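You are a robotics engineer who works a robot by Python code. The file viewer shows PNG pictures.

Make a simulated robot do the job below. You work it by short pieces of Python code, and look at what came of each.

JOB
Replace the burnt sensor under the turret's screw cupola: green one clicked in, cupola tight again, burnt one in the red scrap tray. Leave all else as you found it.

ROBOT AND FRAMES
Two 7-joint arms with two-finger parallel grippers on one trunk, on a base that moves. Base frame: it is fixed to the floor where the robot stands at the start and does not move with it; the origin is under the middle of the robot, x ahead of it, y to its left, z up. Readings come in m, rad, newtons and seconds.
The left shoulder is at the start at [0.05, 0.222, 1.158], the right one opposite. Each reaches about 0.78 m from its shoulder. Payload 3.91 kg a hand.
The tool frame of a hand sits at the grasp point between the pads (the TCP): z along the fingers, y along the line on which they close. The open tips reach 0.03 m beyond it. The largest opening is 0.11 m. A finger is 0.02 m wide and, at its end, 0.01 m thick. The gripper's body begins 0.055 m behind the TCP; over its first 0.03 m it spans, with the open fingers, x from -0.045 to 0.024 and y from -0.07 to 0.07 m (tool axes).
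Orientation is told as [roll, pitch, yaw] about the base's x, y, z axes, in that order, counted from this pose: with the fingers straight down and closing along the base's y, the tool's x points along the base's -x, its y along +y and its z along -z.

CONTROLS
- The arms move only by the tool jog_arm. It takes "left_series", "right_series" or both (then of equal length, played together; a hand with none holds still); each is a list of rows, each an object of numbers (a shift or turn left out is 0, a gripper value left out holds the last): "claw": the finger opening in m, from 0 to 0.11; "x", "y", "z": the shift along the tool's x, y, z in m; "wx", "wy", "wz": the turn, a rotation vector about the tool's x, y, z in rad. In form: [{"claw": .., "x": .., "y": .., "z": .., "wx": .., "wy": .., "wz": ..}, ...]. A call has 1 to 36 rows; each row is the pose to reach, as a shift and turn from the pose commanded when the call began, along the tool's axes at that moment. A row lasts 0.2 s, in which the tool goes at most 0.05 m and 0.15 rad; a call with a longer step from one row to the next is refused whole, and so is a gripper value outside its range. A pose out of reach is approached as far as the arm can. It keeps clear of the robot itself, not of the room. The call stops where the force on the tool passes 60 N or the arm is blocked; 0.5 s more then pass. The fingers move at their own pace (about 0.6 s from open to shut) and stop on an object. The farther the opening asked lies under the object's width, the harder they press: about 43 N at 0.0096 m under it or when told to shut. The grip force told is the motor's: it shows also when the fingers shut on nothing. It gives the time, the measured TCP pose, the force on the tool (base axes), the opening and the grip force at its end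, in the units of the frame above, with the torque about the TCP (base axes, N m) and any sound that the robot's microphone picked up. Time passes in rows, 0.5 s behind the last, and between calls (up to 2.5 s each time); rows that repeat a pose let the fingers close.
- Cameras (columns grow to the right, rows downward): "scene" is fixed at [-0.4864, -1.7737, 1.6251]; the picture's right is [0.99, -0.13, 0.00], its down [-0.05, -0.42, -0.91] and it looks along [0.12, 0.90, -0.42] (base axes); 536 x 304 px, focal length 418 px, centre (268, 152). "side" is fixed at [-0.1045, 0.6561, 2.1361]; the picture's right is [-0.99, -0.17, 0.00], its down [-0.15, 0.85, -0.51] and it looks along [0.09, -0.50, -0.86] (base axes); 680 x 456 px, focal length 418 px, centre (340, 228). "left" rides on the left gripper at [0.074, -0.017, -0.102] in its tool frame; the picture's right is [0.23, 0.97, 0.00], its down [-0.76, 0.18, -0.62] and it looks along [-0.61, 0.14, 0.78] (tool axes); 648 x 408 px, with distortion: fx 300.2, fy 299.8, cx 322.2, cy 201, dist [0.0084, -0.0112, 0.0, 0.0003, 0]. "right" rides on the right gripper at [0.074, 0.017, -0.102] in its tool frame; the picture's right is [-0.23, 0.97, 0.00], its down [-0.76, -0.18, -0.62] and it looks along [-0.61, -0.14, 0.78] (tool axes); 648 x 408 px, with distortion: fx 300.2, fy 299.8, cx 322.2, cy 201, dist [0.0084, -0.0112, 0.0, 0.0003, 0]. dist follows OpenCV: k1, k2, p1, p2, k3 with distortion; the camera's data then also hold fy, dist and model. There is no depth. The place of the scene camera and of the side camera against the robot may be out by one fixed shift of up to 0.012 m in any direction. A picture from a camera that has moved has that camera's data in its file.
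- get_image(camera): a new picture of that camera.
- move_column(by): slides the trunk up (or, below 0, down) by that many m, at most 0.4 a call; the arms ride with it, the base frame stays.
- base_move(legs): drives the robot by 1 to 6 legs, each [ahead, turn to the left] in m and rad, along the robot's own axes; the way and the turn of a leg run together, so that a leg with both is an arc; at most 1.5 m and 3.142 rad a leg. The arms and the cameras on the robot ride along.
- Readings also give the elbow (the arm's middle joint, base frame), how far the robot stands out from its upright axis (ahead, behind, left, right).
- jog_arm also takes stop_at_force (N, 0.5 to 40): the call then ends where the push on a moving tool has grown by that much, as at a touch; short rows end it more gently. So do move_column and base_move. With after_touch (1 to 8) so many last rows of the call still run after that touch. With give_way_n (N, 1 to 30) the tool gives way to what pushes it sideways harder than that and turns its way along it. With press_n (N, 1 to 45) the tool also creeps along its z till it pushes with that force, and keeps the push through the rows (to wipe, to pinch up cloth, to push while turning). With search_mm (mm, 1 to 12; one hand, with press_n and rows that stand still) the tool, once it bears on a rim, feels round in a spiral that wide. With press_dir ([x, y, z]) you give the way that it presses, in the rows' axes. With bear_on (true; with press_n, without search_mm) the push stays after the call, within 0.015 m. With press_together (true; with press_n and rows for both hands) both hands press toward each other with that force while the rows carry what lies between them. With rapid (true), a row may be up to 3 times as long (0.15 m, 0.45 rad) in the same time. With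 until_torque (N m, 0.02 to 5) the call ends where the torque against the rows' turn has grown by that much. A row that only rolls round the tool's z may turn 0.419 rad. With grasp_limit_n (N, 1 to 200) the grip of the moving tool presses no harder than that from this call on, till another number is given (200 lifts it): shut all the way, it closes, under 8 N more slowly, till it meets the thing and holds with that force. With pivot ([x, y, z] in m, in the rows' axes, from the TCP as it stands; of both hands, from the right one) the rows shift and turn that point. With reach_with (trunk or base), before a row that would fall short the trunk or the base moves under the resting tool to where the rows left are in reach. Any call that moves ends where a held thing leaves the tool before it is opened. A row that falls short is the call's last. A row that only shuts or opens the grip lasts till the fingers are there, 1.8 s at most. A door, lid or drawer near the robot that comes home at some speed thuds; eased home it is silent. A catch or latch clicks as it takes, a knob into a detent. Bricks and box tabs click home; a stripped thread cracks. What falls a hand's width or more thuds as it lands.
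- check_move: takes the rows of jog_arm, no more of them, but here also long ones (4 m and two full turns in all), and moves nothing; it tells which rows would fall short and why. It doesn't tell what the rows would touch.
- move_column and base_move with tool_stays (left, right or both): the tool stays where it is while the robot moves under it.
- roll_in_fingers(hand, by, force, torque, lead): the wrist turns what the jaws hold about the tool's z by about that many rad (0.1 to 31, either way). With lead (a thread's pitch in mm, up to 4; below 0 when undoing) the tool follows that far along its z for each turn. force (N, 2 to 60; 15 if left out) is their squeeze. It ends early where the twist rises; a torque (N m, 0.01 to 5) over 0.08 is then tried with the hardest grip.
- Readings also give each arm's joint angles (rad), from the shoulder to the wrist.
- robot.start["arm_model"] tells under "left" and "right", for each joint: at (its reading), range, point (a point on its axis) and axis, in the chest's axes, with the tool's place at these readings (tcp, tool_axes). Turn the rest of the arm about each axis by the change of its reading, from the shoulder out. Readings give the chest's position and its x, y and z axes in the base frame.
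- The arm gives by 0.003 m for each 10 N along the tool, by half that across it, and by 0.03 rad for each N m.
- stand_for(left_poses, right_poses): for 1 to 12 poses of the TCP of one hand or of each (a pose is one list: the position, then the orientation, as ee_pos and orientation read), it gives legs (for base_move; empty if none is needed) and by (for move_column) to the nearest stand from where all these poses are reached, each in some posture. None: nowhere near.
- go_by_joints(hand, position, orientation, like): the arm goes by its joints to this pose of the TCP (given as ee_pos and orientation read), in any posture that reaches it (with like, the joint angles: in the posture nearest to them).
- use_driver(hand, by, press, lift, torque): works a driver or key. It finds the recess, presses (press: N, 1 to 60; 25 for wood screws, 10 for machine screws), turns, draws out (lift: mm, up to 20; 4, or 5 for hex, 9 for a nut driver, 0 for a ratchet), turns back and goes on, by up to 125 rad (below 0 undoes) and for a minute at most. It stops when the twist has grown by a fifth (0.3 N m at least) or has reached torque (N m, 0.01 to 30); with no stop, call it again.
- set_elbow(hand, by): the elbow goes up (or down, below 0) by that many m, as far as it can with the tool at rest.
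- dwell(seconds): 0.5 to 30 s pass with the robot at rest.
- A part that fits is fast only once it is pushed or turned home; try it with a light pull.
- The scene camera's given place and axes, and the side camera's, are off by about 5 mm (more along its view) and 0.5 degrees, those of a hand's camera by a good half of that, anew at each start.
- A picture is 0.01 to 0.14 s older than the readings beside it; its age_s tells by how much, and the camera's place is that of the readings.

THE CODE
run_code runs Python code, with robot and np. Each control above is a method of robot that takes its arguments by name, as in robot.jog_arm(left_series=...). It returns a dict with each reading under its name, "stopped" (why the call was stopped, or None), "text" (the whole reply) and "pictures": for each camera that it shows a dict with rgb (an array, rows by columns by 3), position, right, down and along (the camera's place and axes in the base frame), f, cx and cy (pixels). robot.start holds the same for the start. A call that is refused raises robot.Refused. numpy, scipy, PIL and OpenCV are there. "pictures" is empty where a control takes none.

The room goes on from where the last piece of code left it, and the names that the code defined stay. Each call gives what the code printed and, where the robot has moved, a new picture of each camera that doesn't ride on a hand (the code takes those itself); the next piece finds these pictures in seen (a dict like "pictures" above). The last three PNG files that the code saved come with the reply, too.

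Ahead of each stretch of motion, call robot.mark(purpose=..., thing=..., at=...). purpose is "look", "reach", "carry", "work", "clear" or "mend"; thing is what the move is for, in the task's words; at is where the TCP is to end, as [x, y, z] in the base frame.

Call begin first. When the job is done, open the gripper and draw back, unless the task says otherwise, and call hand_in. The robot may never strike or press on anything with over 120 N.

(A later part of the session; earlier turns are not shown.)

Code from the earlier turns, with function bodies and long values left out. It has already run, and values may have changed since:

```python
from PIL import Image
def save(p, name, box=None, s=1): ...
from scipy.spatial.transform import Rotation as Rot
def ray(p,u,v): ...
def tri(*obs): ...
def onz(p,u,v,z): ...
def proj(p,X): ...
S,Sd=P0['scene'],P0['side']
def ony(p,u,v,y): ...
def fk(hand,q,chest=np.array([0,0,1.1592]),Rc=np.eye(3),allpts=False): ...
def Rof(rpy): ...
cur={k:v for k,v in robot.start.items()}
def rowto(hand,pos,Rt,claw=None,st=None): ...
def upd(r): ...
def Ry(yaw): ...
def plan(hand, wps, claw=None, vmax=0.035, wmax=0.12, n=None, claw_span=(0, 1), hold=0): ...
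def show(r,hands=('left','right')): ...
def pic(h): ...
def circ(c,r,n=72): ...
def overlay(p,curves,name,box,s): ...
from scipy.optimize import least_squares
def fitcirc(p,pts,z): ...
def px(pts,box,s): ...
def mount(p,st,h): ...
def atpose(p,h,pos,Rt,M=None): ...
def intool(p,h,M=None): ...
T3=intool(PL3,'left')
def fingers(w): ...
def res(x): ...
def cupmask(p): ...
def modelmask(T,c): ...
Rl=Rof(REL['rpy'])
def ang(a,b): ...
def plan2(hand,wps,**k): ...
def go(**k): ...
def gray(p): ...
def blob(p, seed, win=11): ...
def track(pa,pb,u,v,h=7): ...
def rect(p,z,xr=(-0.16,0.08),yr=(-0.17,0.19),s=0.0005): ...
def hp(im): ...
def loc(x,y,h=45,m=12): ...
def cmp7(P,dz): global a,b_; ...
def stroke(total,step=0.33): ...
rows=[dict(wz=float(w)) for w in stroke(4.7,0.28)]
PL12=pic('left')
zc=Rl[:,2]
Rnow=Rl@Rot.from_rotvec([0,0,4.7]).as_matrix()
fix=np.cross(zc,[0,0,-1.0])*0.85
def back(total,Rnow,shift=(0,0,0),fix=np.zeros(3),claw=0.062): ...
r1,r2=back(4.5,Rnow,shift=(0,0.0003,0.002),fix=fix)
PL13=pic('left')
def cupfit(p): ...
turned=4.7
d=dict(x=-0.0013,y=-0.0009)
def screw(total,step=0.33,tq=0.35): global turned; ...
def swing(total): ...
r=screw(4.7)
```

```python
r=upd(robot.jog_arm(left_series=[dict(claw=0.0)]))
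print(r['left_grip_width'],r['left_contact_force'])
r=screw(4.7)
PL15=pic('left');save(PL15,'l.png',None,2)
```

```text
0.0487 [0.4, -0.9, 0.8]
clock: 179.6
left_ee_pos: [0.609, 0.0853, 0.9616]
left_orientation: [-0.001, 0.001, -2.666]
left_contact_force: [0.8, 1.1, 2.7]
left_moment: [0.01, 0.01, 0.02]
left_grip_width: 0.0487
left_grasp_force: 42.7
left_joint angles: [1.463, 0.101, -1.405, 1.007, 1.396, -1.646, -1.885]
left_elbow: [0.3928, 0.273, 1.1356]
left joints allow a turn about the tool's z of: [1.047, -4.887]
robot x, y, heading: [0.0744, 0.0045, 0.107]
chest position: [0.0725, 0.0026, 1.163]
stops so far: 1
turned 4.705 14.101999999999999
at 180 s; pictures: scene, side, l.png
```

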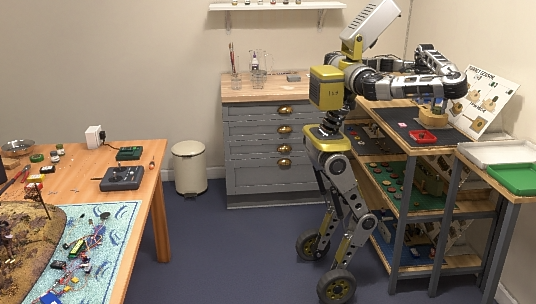

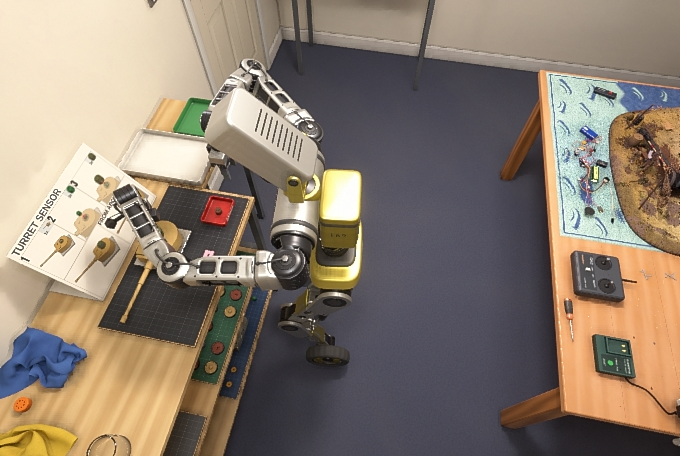

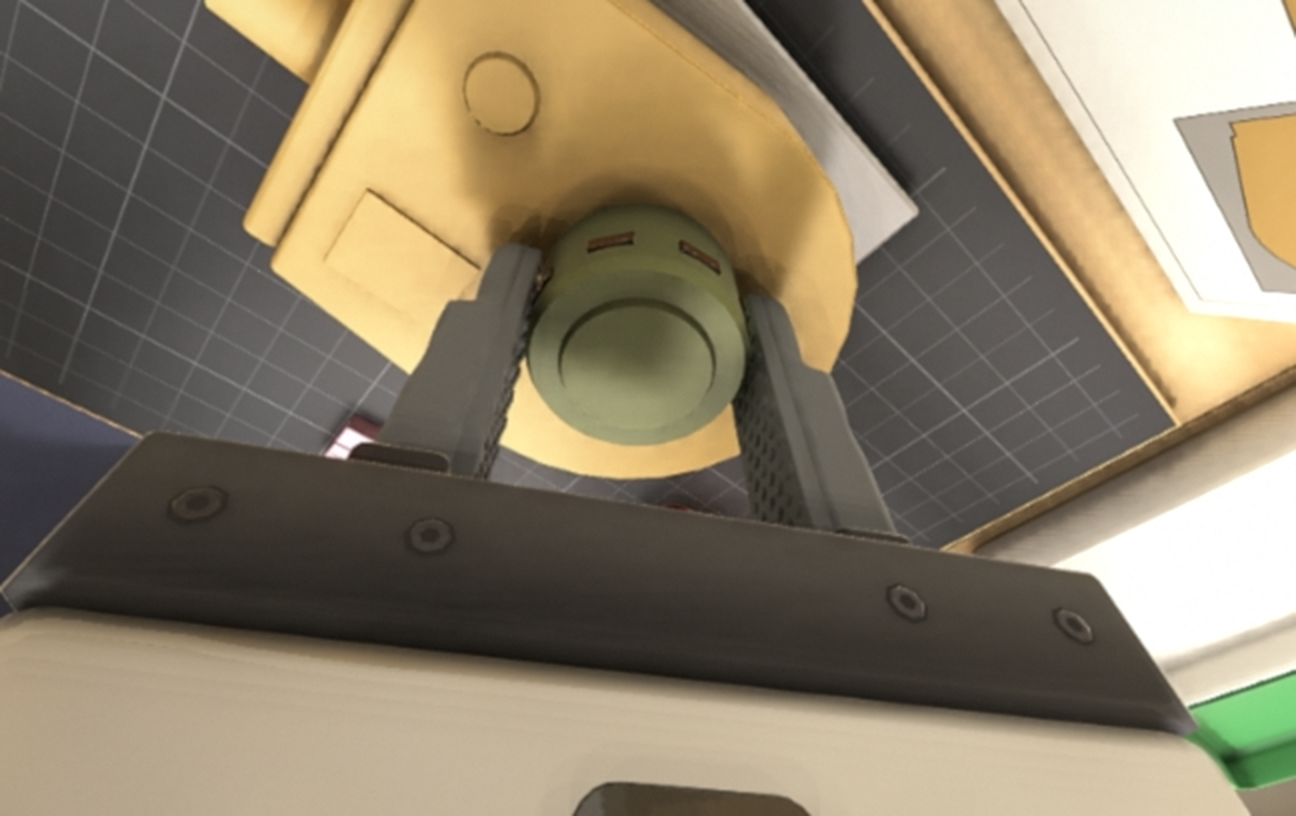

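```python
swing(4.2)
r=upd(robot.jog_arm(left_series=[dict(claw=0.0)]))
print(r['left_grip_width'],r['left_contact_force'])
ws=np.cumsum([0.08,0.18,0.26,0.28,0.28,0.26,0.22,0.18,0.14,0.12]+[0.09]*22)
y0=cur['left_orientation'][2]
r=upd(robot.jog_arm(left_series=[dict(wz=float(w)) for w in ws],press_n=3,until_torque=0.35))
dy=(y0-r['left_orientation'][2])%(2*np.pi);turned+=dy;show(r,('left',));print('turned',dy,turned)
PL16=pic('left');save(PL16,'l.png',None,2)
```

```text
clock: 183.4
left_ee_pos: [0.6089, 0.0864, 0.9605]
left_orientation: [0.004, -0.003, 1.539]
left_contact_force: [-0.3, 0.7, -0.3]
left_moment: [0.02, 0.02, -0.02]
left_grip_width: 0.0628
left_grasp_force: 0.0
left_joint angles: [1.346, 0.07, -1.159, 1.011, 1.164, -1.775, 2.281]
left_elbow: [0.3877, 0.2662, 1.102]
left joints allow a turn about the tool's z of: [5.236, -0.698]
robot x, y, heading: [0.0744, 0.0045, 0.107]
chest position: [0.0728, 0.0033, 1.1603]
stops so far: 1
0.0483 [0.4, 0.2, 0.0]
clock: 186.7
left_ee_pos: [0.6101, 0.0855, 0.9611]
left_orientation: [-0.001, 0.0, -0.109]
left_contact_force: [-3.0, 0.4, 0.8]
left_moment: [-0.02, -0.07, -0.28]
left_grip_width: 0.0481
left_grasp_force: 42.8
left_joint angles: [1.379, 0.082, -1.23, 1.014, 1.232, -1.735, 0.651]
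left_elbow: [0.39, 0.2697, 1.1069]
left joints allow a turn about the tool's z of: [3.665, -2.443]
robot x, y, heading: [0.0744, 0.0045, 0.107]
chest position: [0.0724, 0.0034, 1.1602]
stops so far: 1
stopped in row 9 (left hand): the torque grew by the amount asked; the commanded pose is now the measured one
turned 1.648 15.749999999999998
at 187 s; pictures: scene, side, l.png
```

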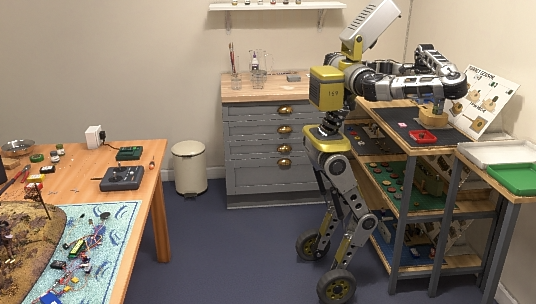

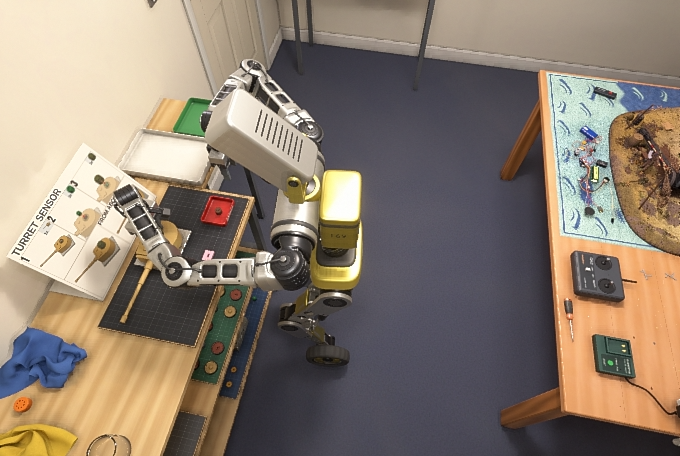

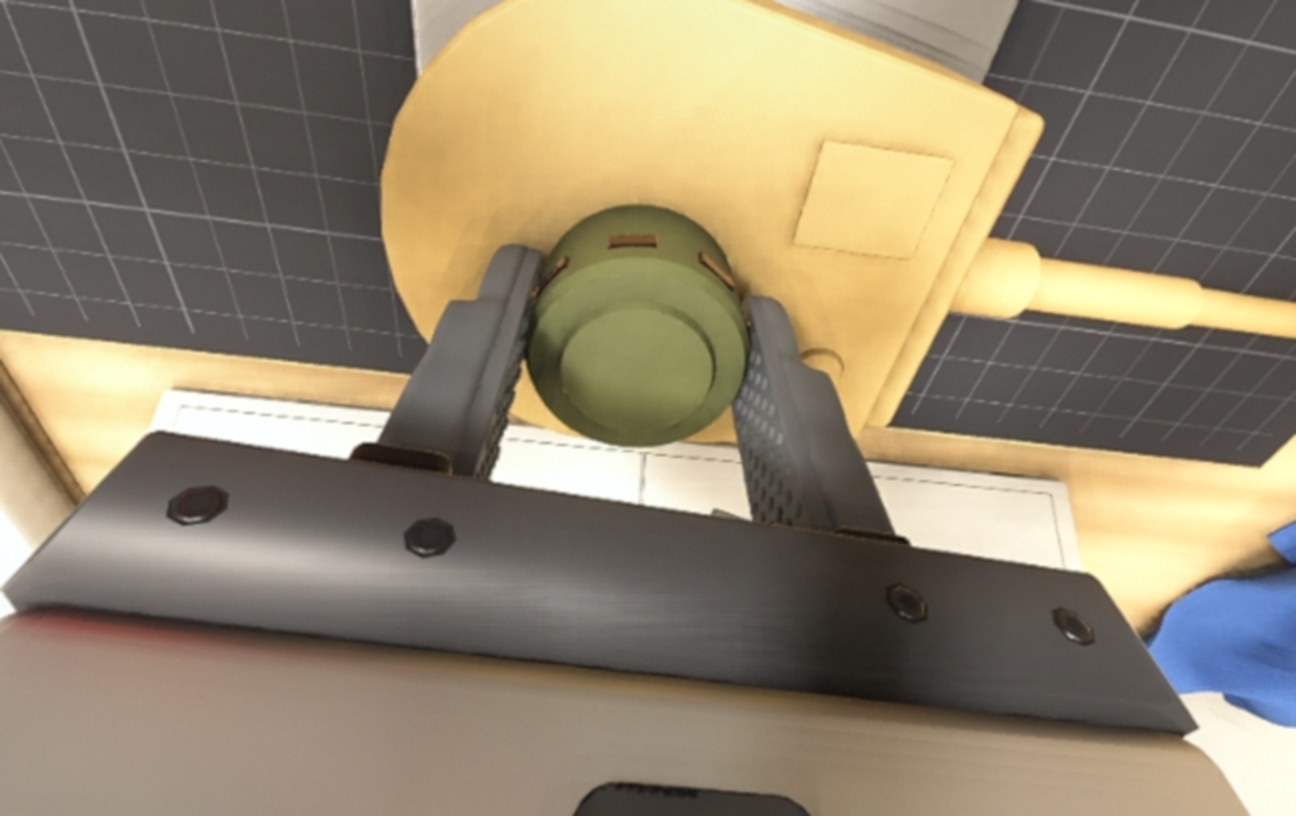

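```python
y0=cur['left_orientation'][2];q0=cur['left_joint angles'][6]
r=upd(robot.jog_arm(left_series=[dict(wz=0.015*i) for i in range(1,21)],until_torque=0.85))
dy=y0-r['left_orientation'][2];turned+=dy;show(r,('left',));print('turned',dy,turned)
PL17=pic('left');save(PL17,'l.png',None,2)
```

```text
clock: 188.6
left_ee_pos: [0.6101, 0.0855, 0.9611]
left_orientation: [-0.001, -0.003, -0.165]
left_contact_force: [-0.4, -0.1, -0.1]
left_moment: [0.0, 0.01, 0.13]
left_grip_width: 0.0481
left_grasp_force: 42.7
left_joint angles: [1.377, 0.084, -1.23, 1.018, 1.232, -1.735, 0.599]
left_elbow: [0.391, 0.2704, 1.1105]
left joints allow a turn about the tool's z of: [3.491, -2.443]
robot x, y, heading: [0.0745, 0.0045, 0.107]
chest position: [0.0727, 0.0033, 1.1603]
stops so far: 1
stopped in row 8 (left hand): the torque grew by the amount asked; the commanded pose is now the measured one
turned 0.05600000000000001 15.805999999999997
at 189 s; pictures: scene, side, l.png
```

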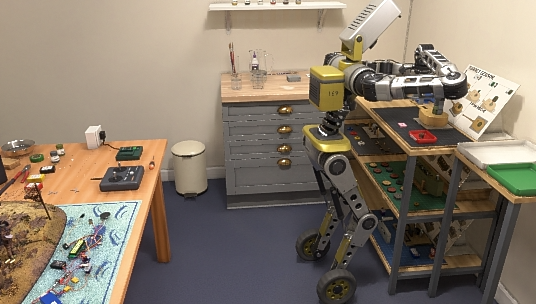

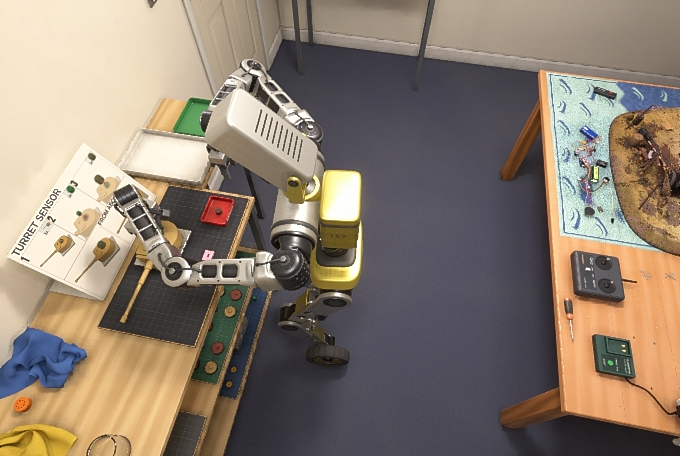

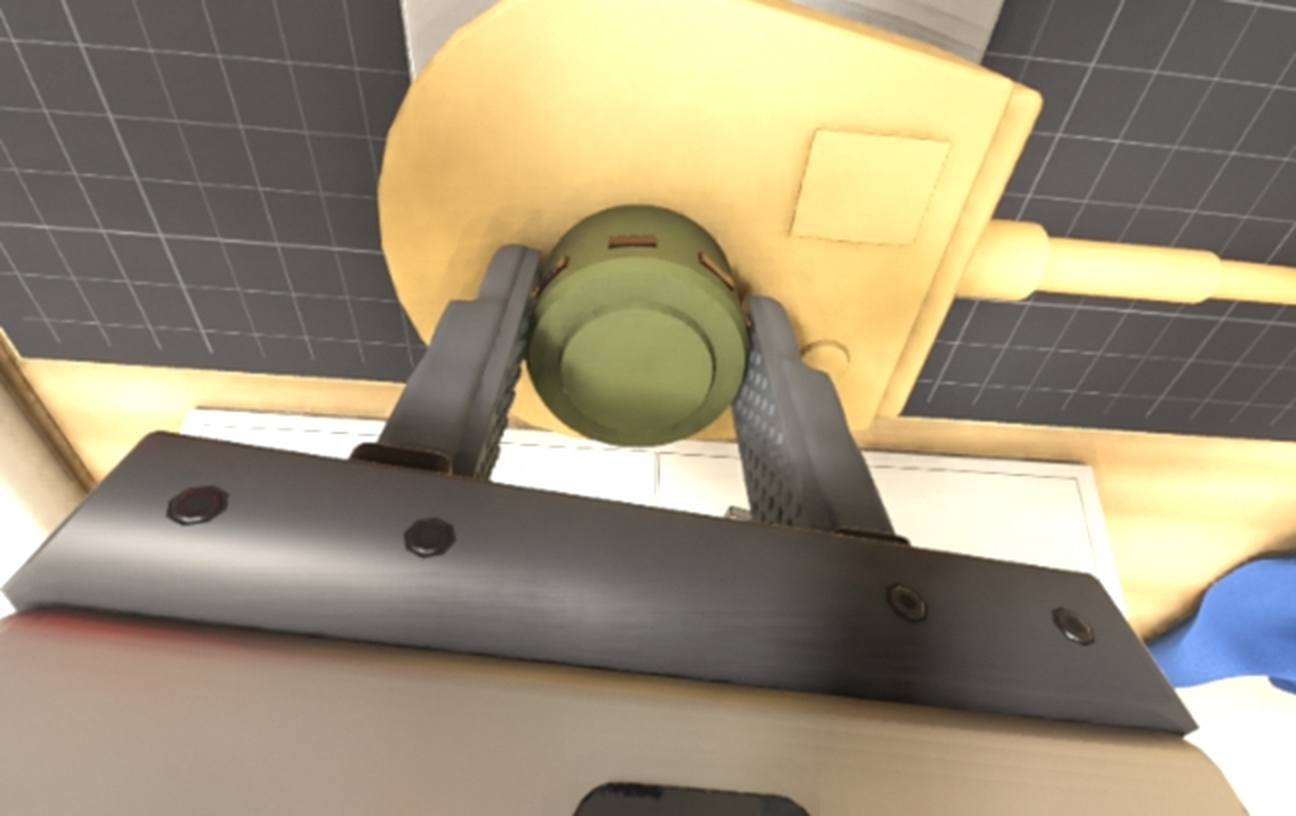

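```python
y0=cur['left_orientation'][2]
r=upd(robot.jog_arm(left_series=[dict(wz=0.012*i) for i in range(1,16)],until_torque=0.72))
dy=y0-r['left_orientation'][2];turned+=dy;show(r,('left',));print('turned',dy,turned)
PL18=pic('left');save(PL18,'l.png',None,2)
```

```text
clock: 189.8
left_ee_pos: [0.6101, 0.0855, 0.9611]
left_orientation: [-0.001, -0.003, -0.165]
left_contact_force: [-0.1, 0.2, -0.1]
left_moment: [-0.01, -0.03, 0.12]
left_grip_width: 0.0481
left_grasp_force: 42.9
left_joint angles: [1.377, 0.084, -1.229, 1.018, 1.23, -1.737, 0.597]
left_elbow: [0.3902, 0.2683, 1.1102]
left joints allow a turn about the tool's z of: [3.491, -2.443]
robot x, y, heading: [0.0745, 0.0045, 0.107]
chest position: [0.0727, 0.0033, 1.1603]
stops so far: 1
stopped in row 4 (left hand): the torque grew by the amount asked; the commanded pose is now the measured one
turned 0.0 15.805999999999997
at 190 s; pictures: scene, side, l.png
```

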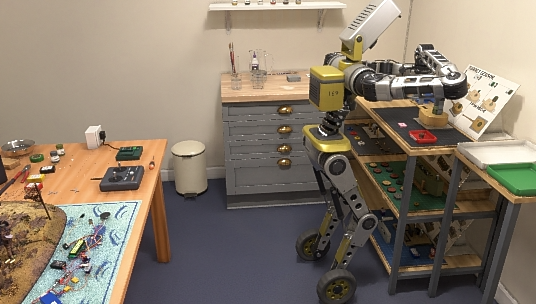

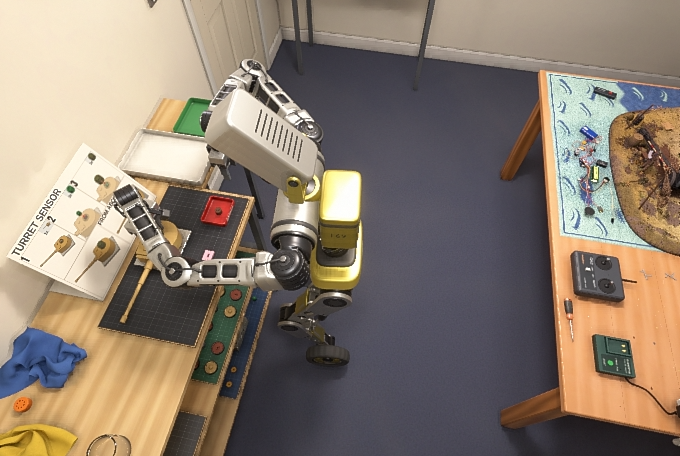

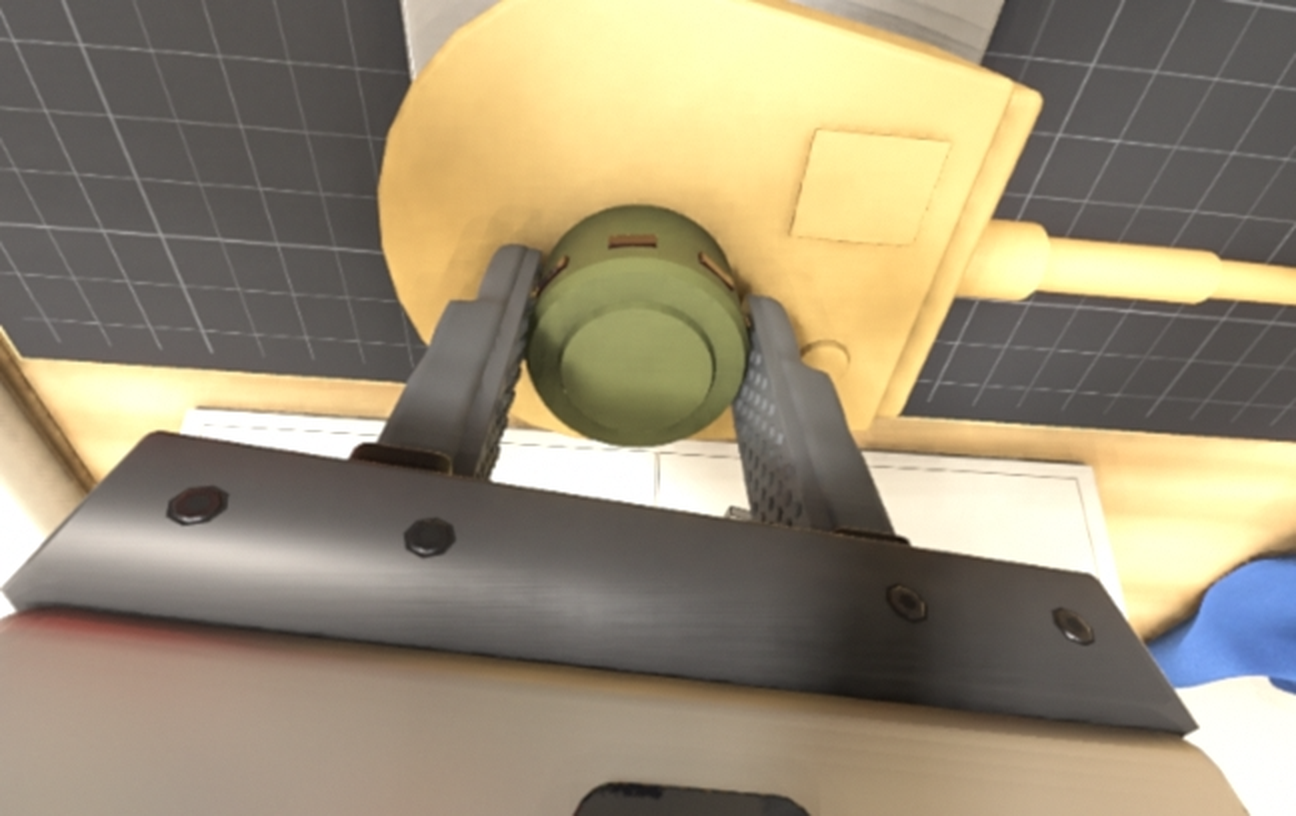

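```python
robot.mark(purpose='clear',thing='cupola',at=[0.40,0.22,1.10])
r=upd(robot.jog_arm(left_series=[dict(claw=0.08)]*2))
PL19=pic('left');save(PL19,'a.png',None,2)
p=np.array(cur['left_ee_pos']);Rc=Rof(cur['left_orientation'])
rows=plan('left',[(p+[0,0,0.035],Rc),(p+[-0.03,0.02,0.075],Rc),([0.40,0.22,1.10],Ry(0.0))],vmax=0.035)
ck=robot.check_move(left_series=rows)['text'];print(ck,r['left_grip_width'])
if 'every row' in ck and r['left_grip_width']>0.065:
    r=upd(robot.jog_arm(left_series=rows));show(r)
Sf=robot.get_image(camera='scene')['pictures']['scene'];Sdf=robot.get_image(camera='side')['pictures']['side']
def side2(pa,pb,box,s,name):
    ims=[np.array(Image.fromarray(q['rgb']).crop(box).resize(((box[2]-box[0])*s,(box[3]-box[1])*s),Image.LANCZOS)) for q in (pa,pb)]
    Image.fromarray(np.hstack(ims)).save(name)
side2(S,Sf,(390,85,470,150),9,'b.png');side2(Sd,Sdf,(90,170,250,340),4,'c.png')
```

```text
every row is in reach 0.0803
clock: 193.6
left_ee_pos: [0.3984, 0.2206, 1.0999]
left_orientation: [0.0, -0.001, 0.003]
left_contact_force: [1.2, -0.3, 0.6]
left_moment: [-0.01, -0.02, 0.04]
left_grip_width: 0.0803
left_grasp_force: 0.0
left_joint angles: [1.801, 0.881, -1.361, 2.098, 1.901, -1.826, 1.168]
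left_elbow: [0.2707, 0.4688, 1.2082]
right_ee_pos: [0.3876, -0.1209, 1.0904]
right_orientation: [0.0, 0.001, -0.005]
right_contact_force: [0.2, 0.3, 0.4]
right_moment: [0.0, -0.01, 0.01]
right_grip_width: 0.0504
right_grasp_force: 0.1
right_joint angles: [1.812, 0.859, -1.346, 2.269, -1.182, 1.775, -1.557]
right_elbow: [0.3688, -0.4001, 1.2162]
left joints allow a turn about the tool's z of: [4.189, -1.92]
robot x, y, heading: [0.0744, 0.0045, 0.107]
chest position: [0.0728, 0.0033, 1.1606]
stops so far: 1
at 194 s; pictures: scene, side, a.png, b.png, c.png
```

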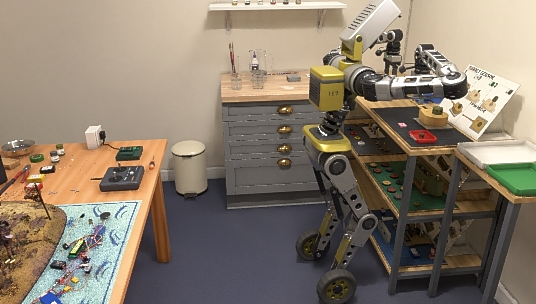

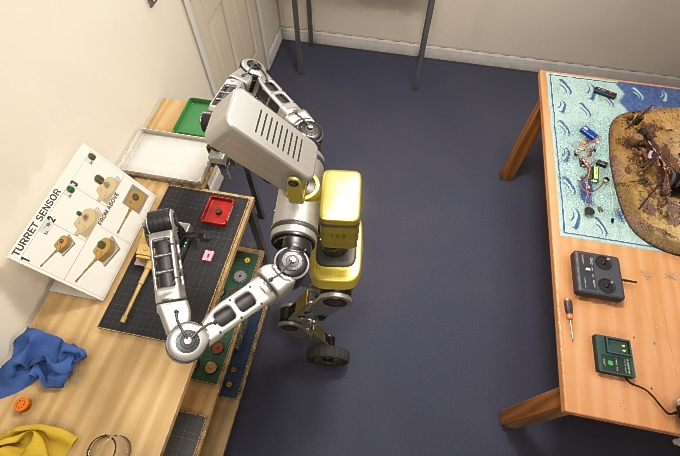

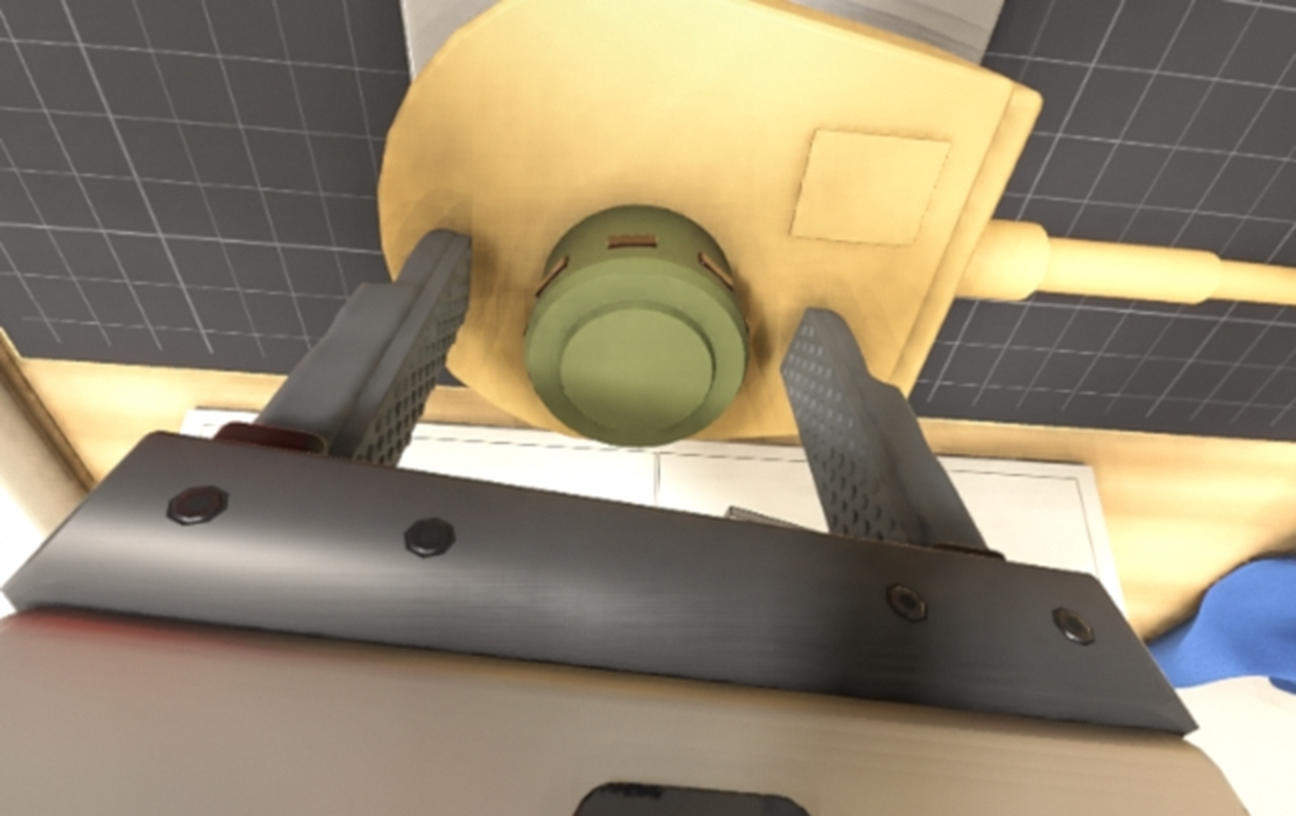

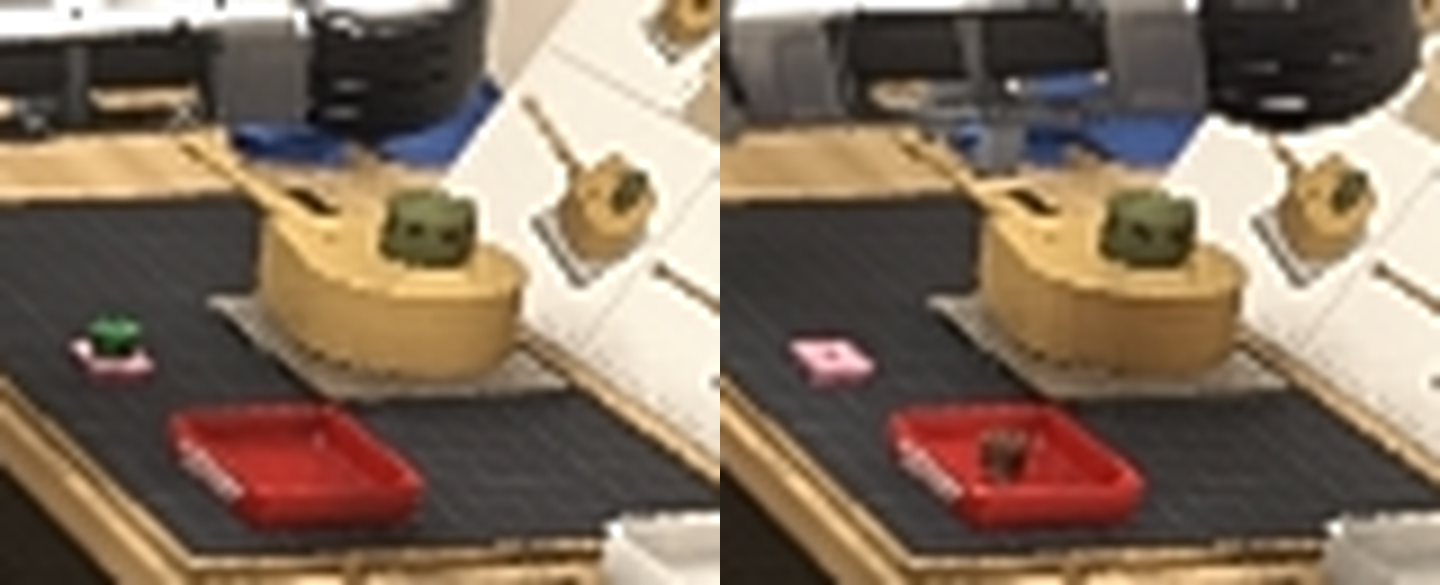

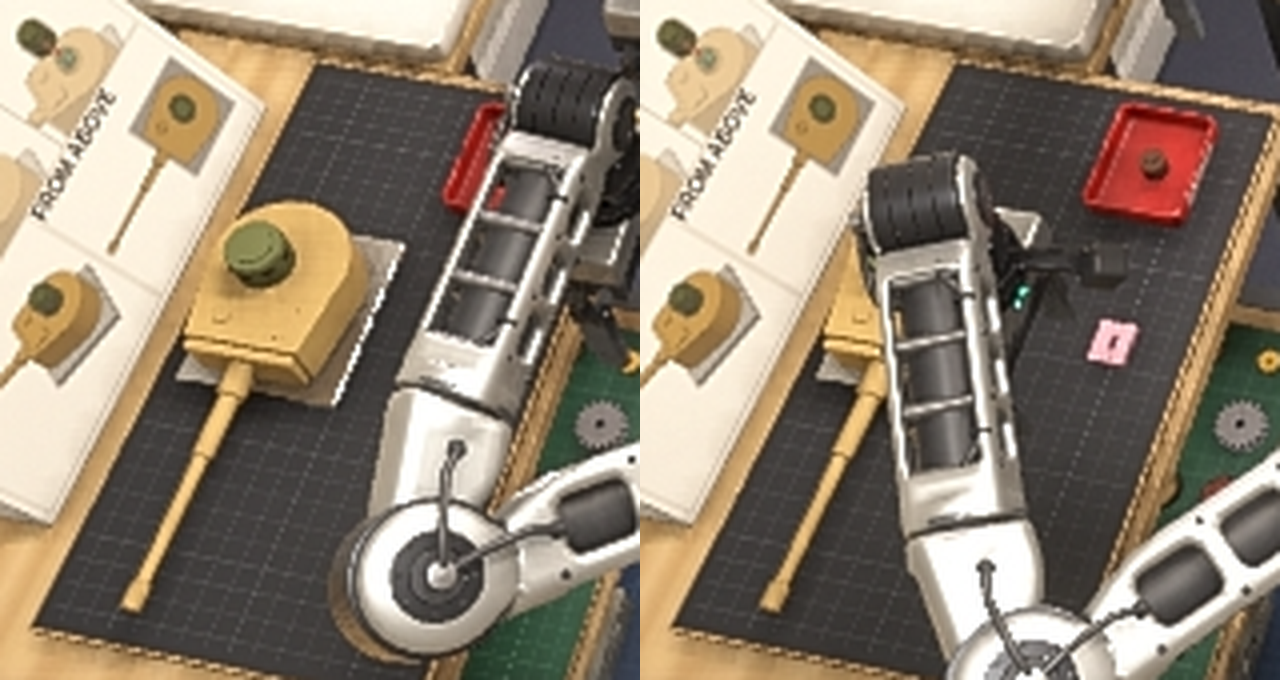

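Request:
hand_in()

```text
Handed in.
```

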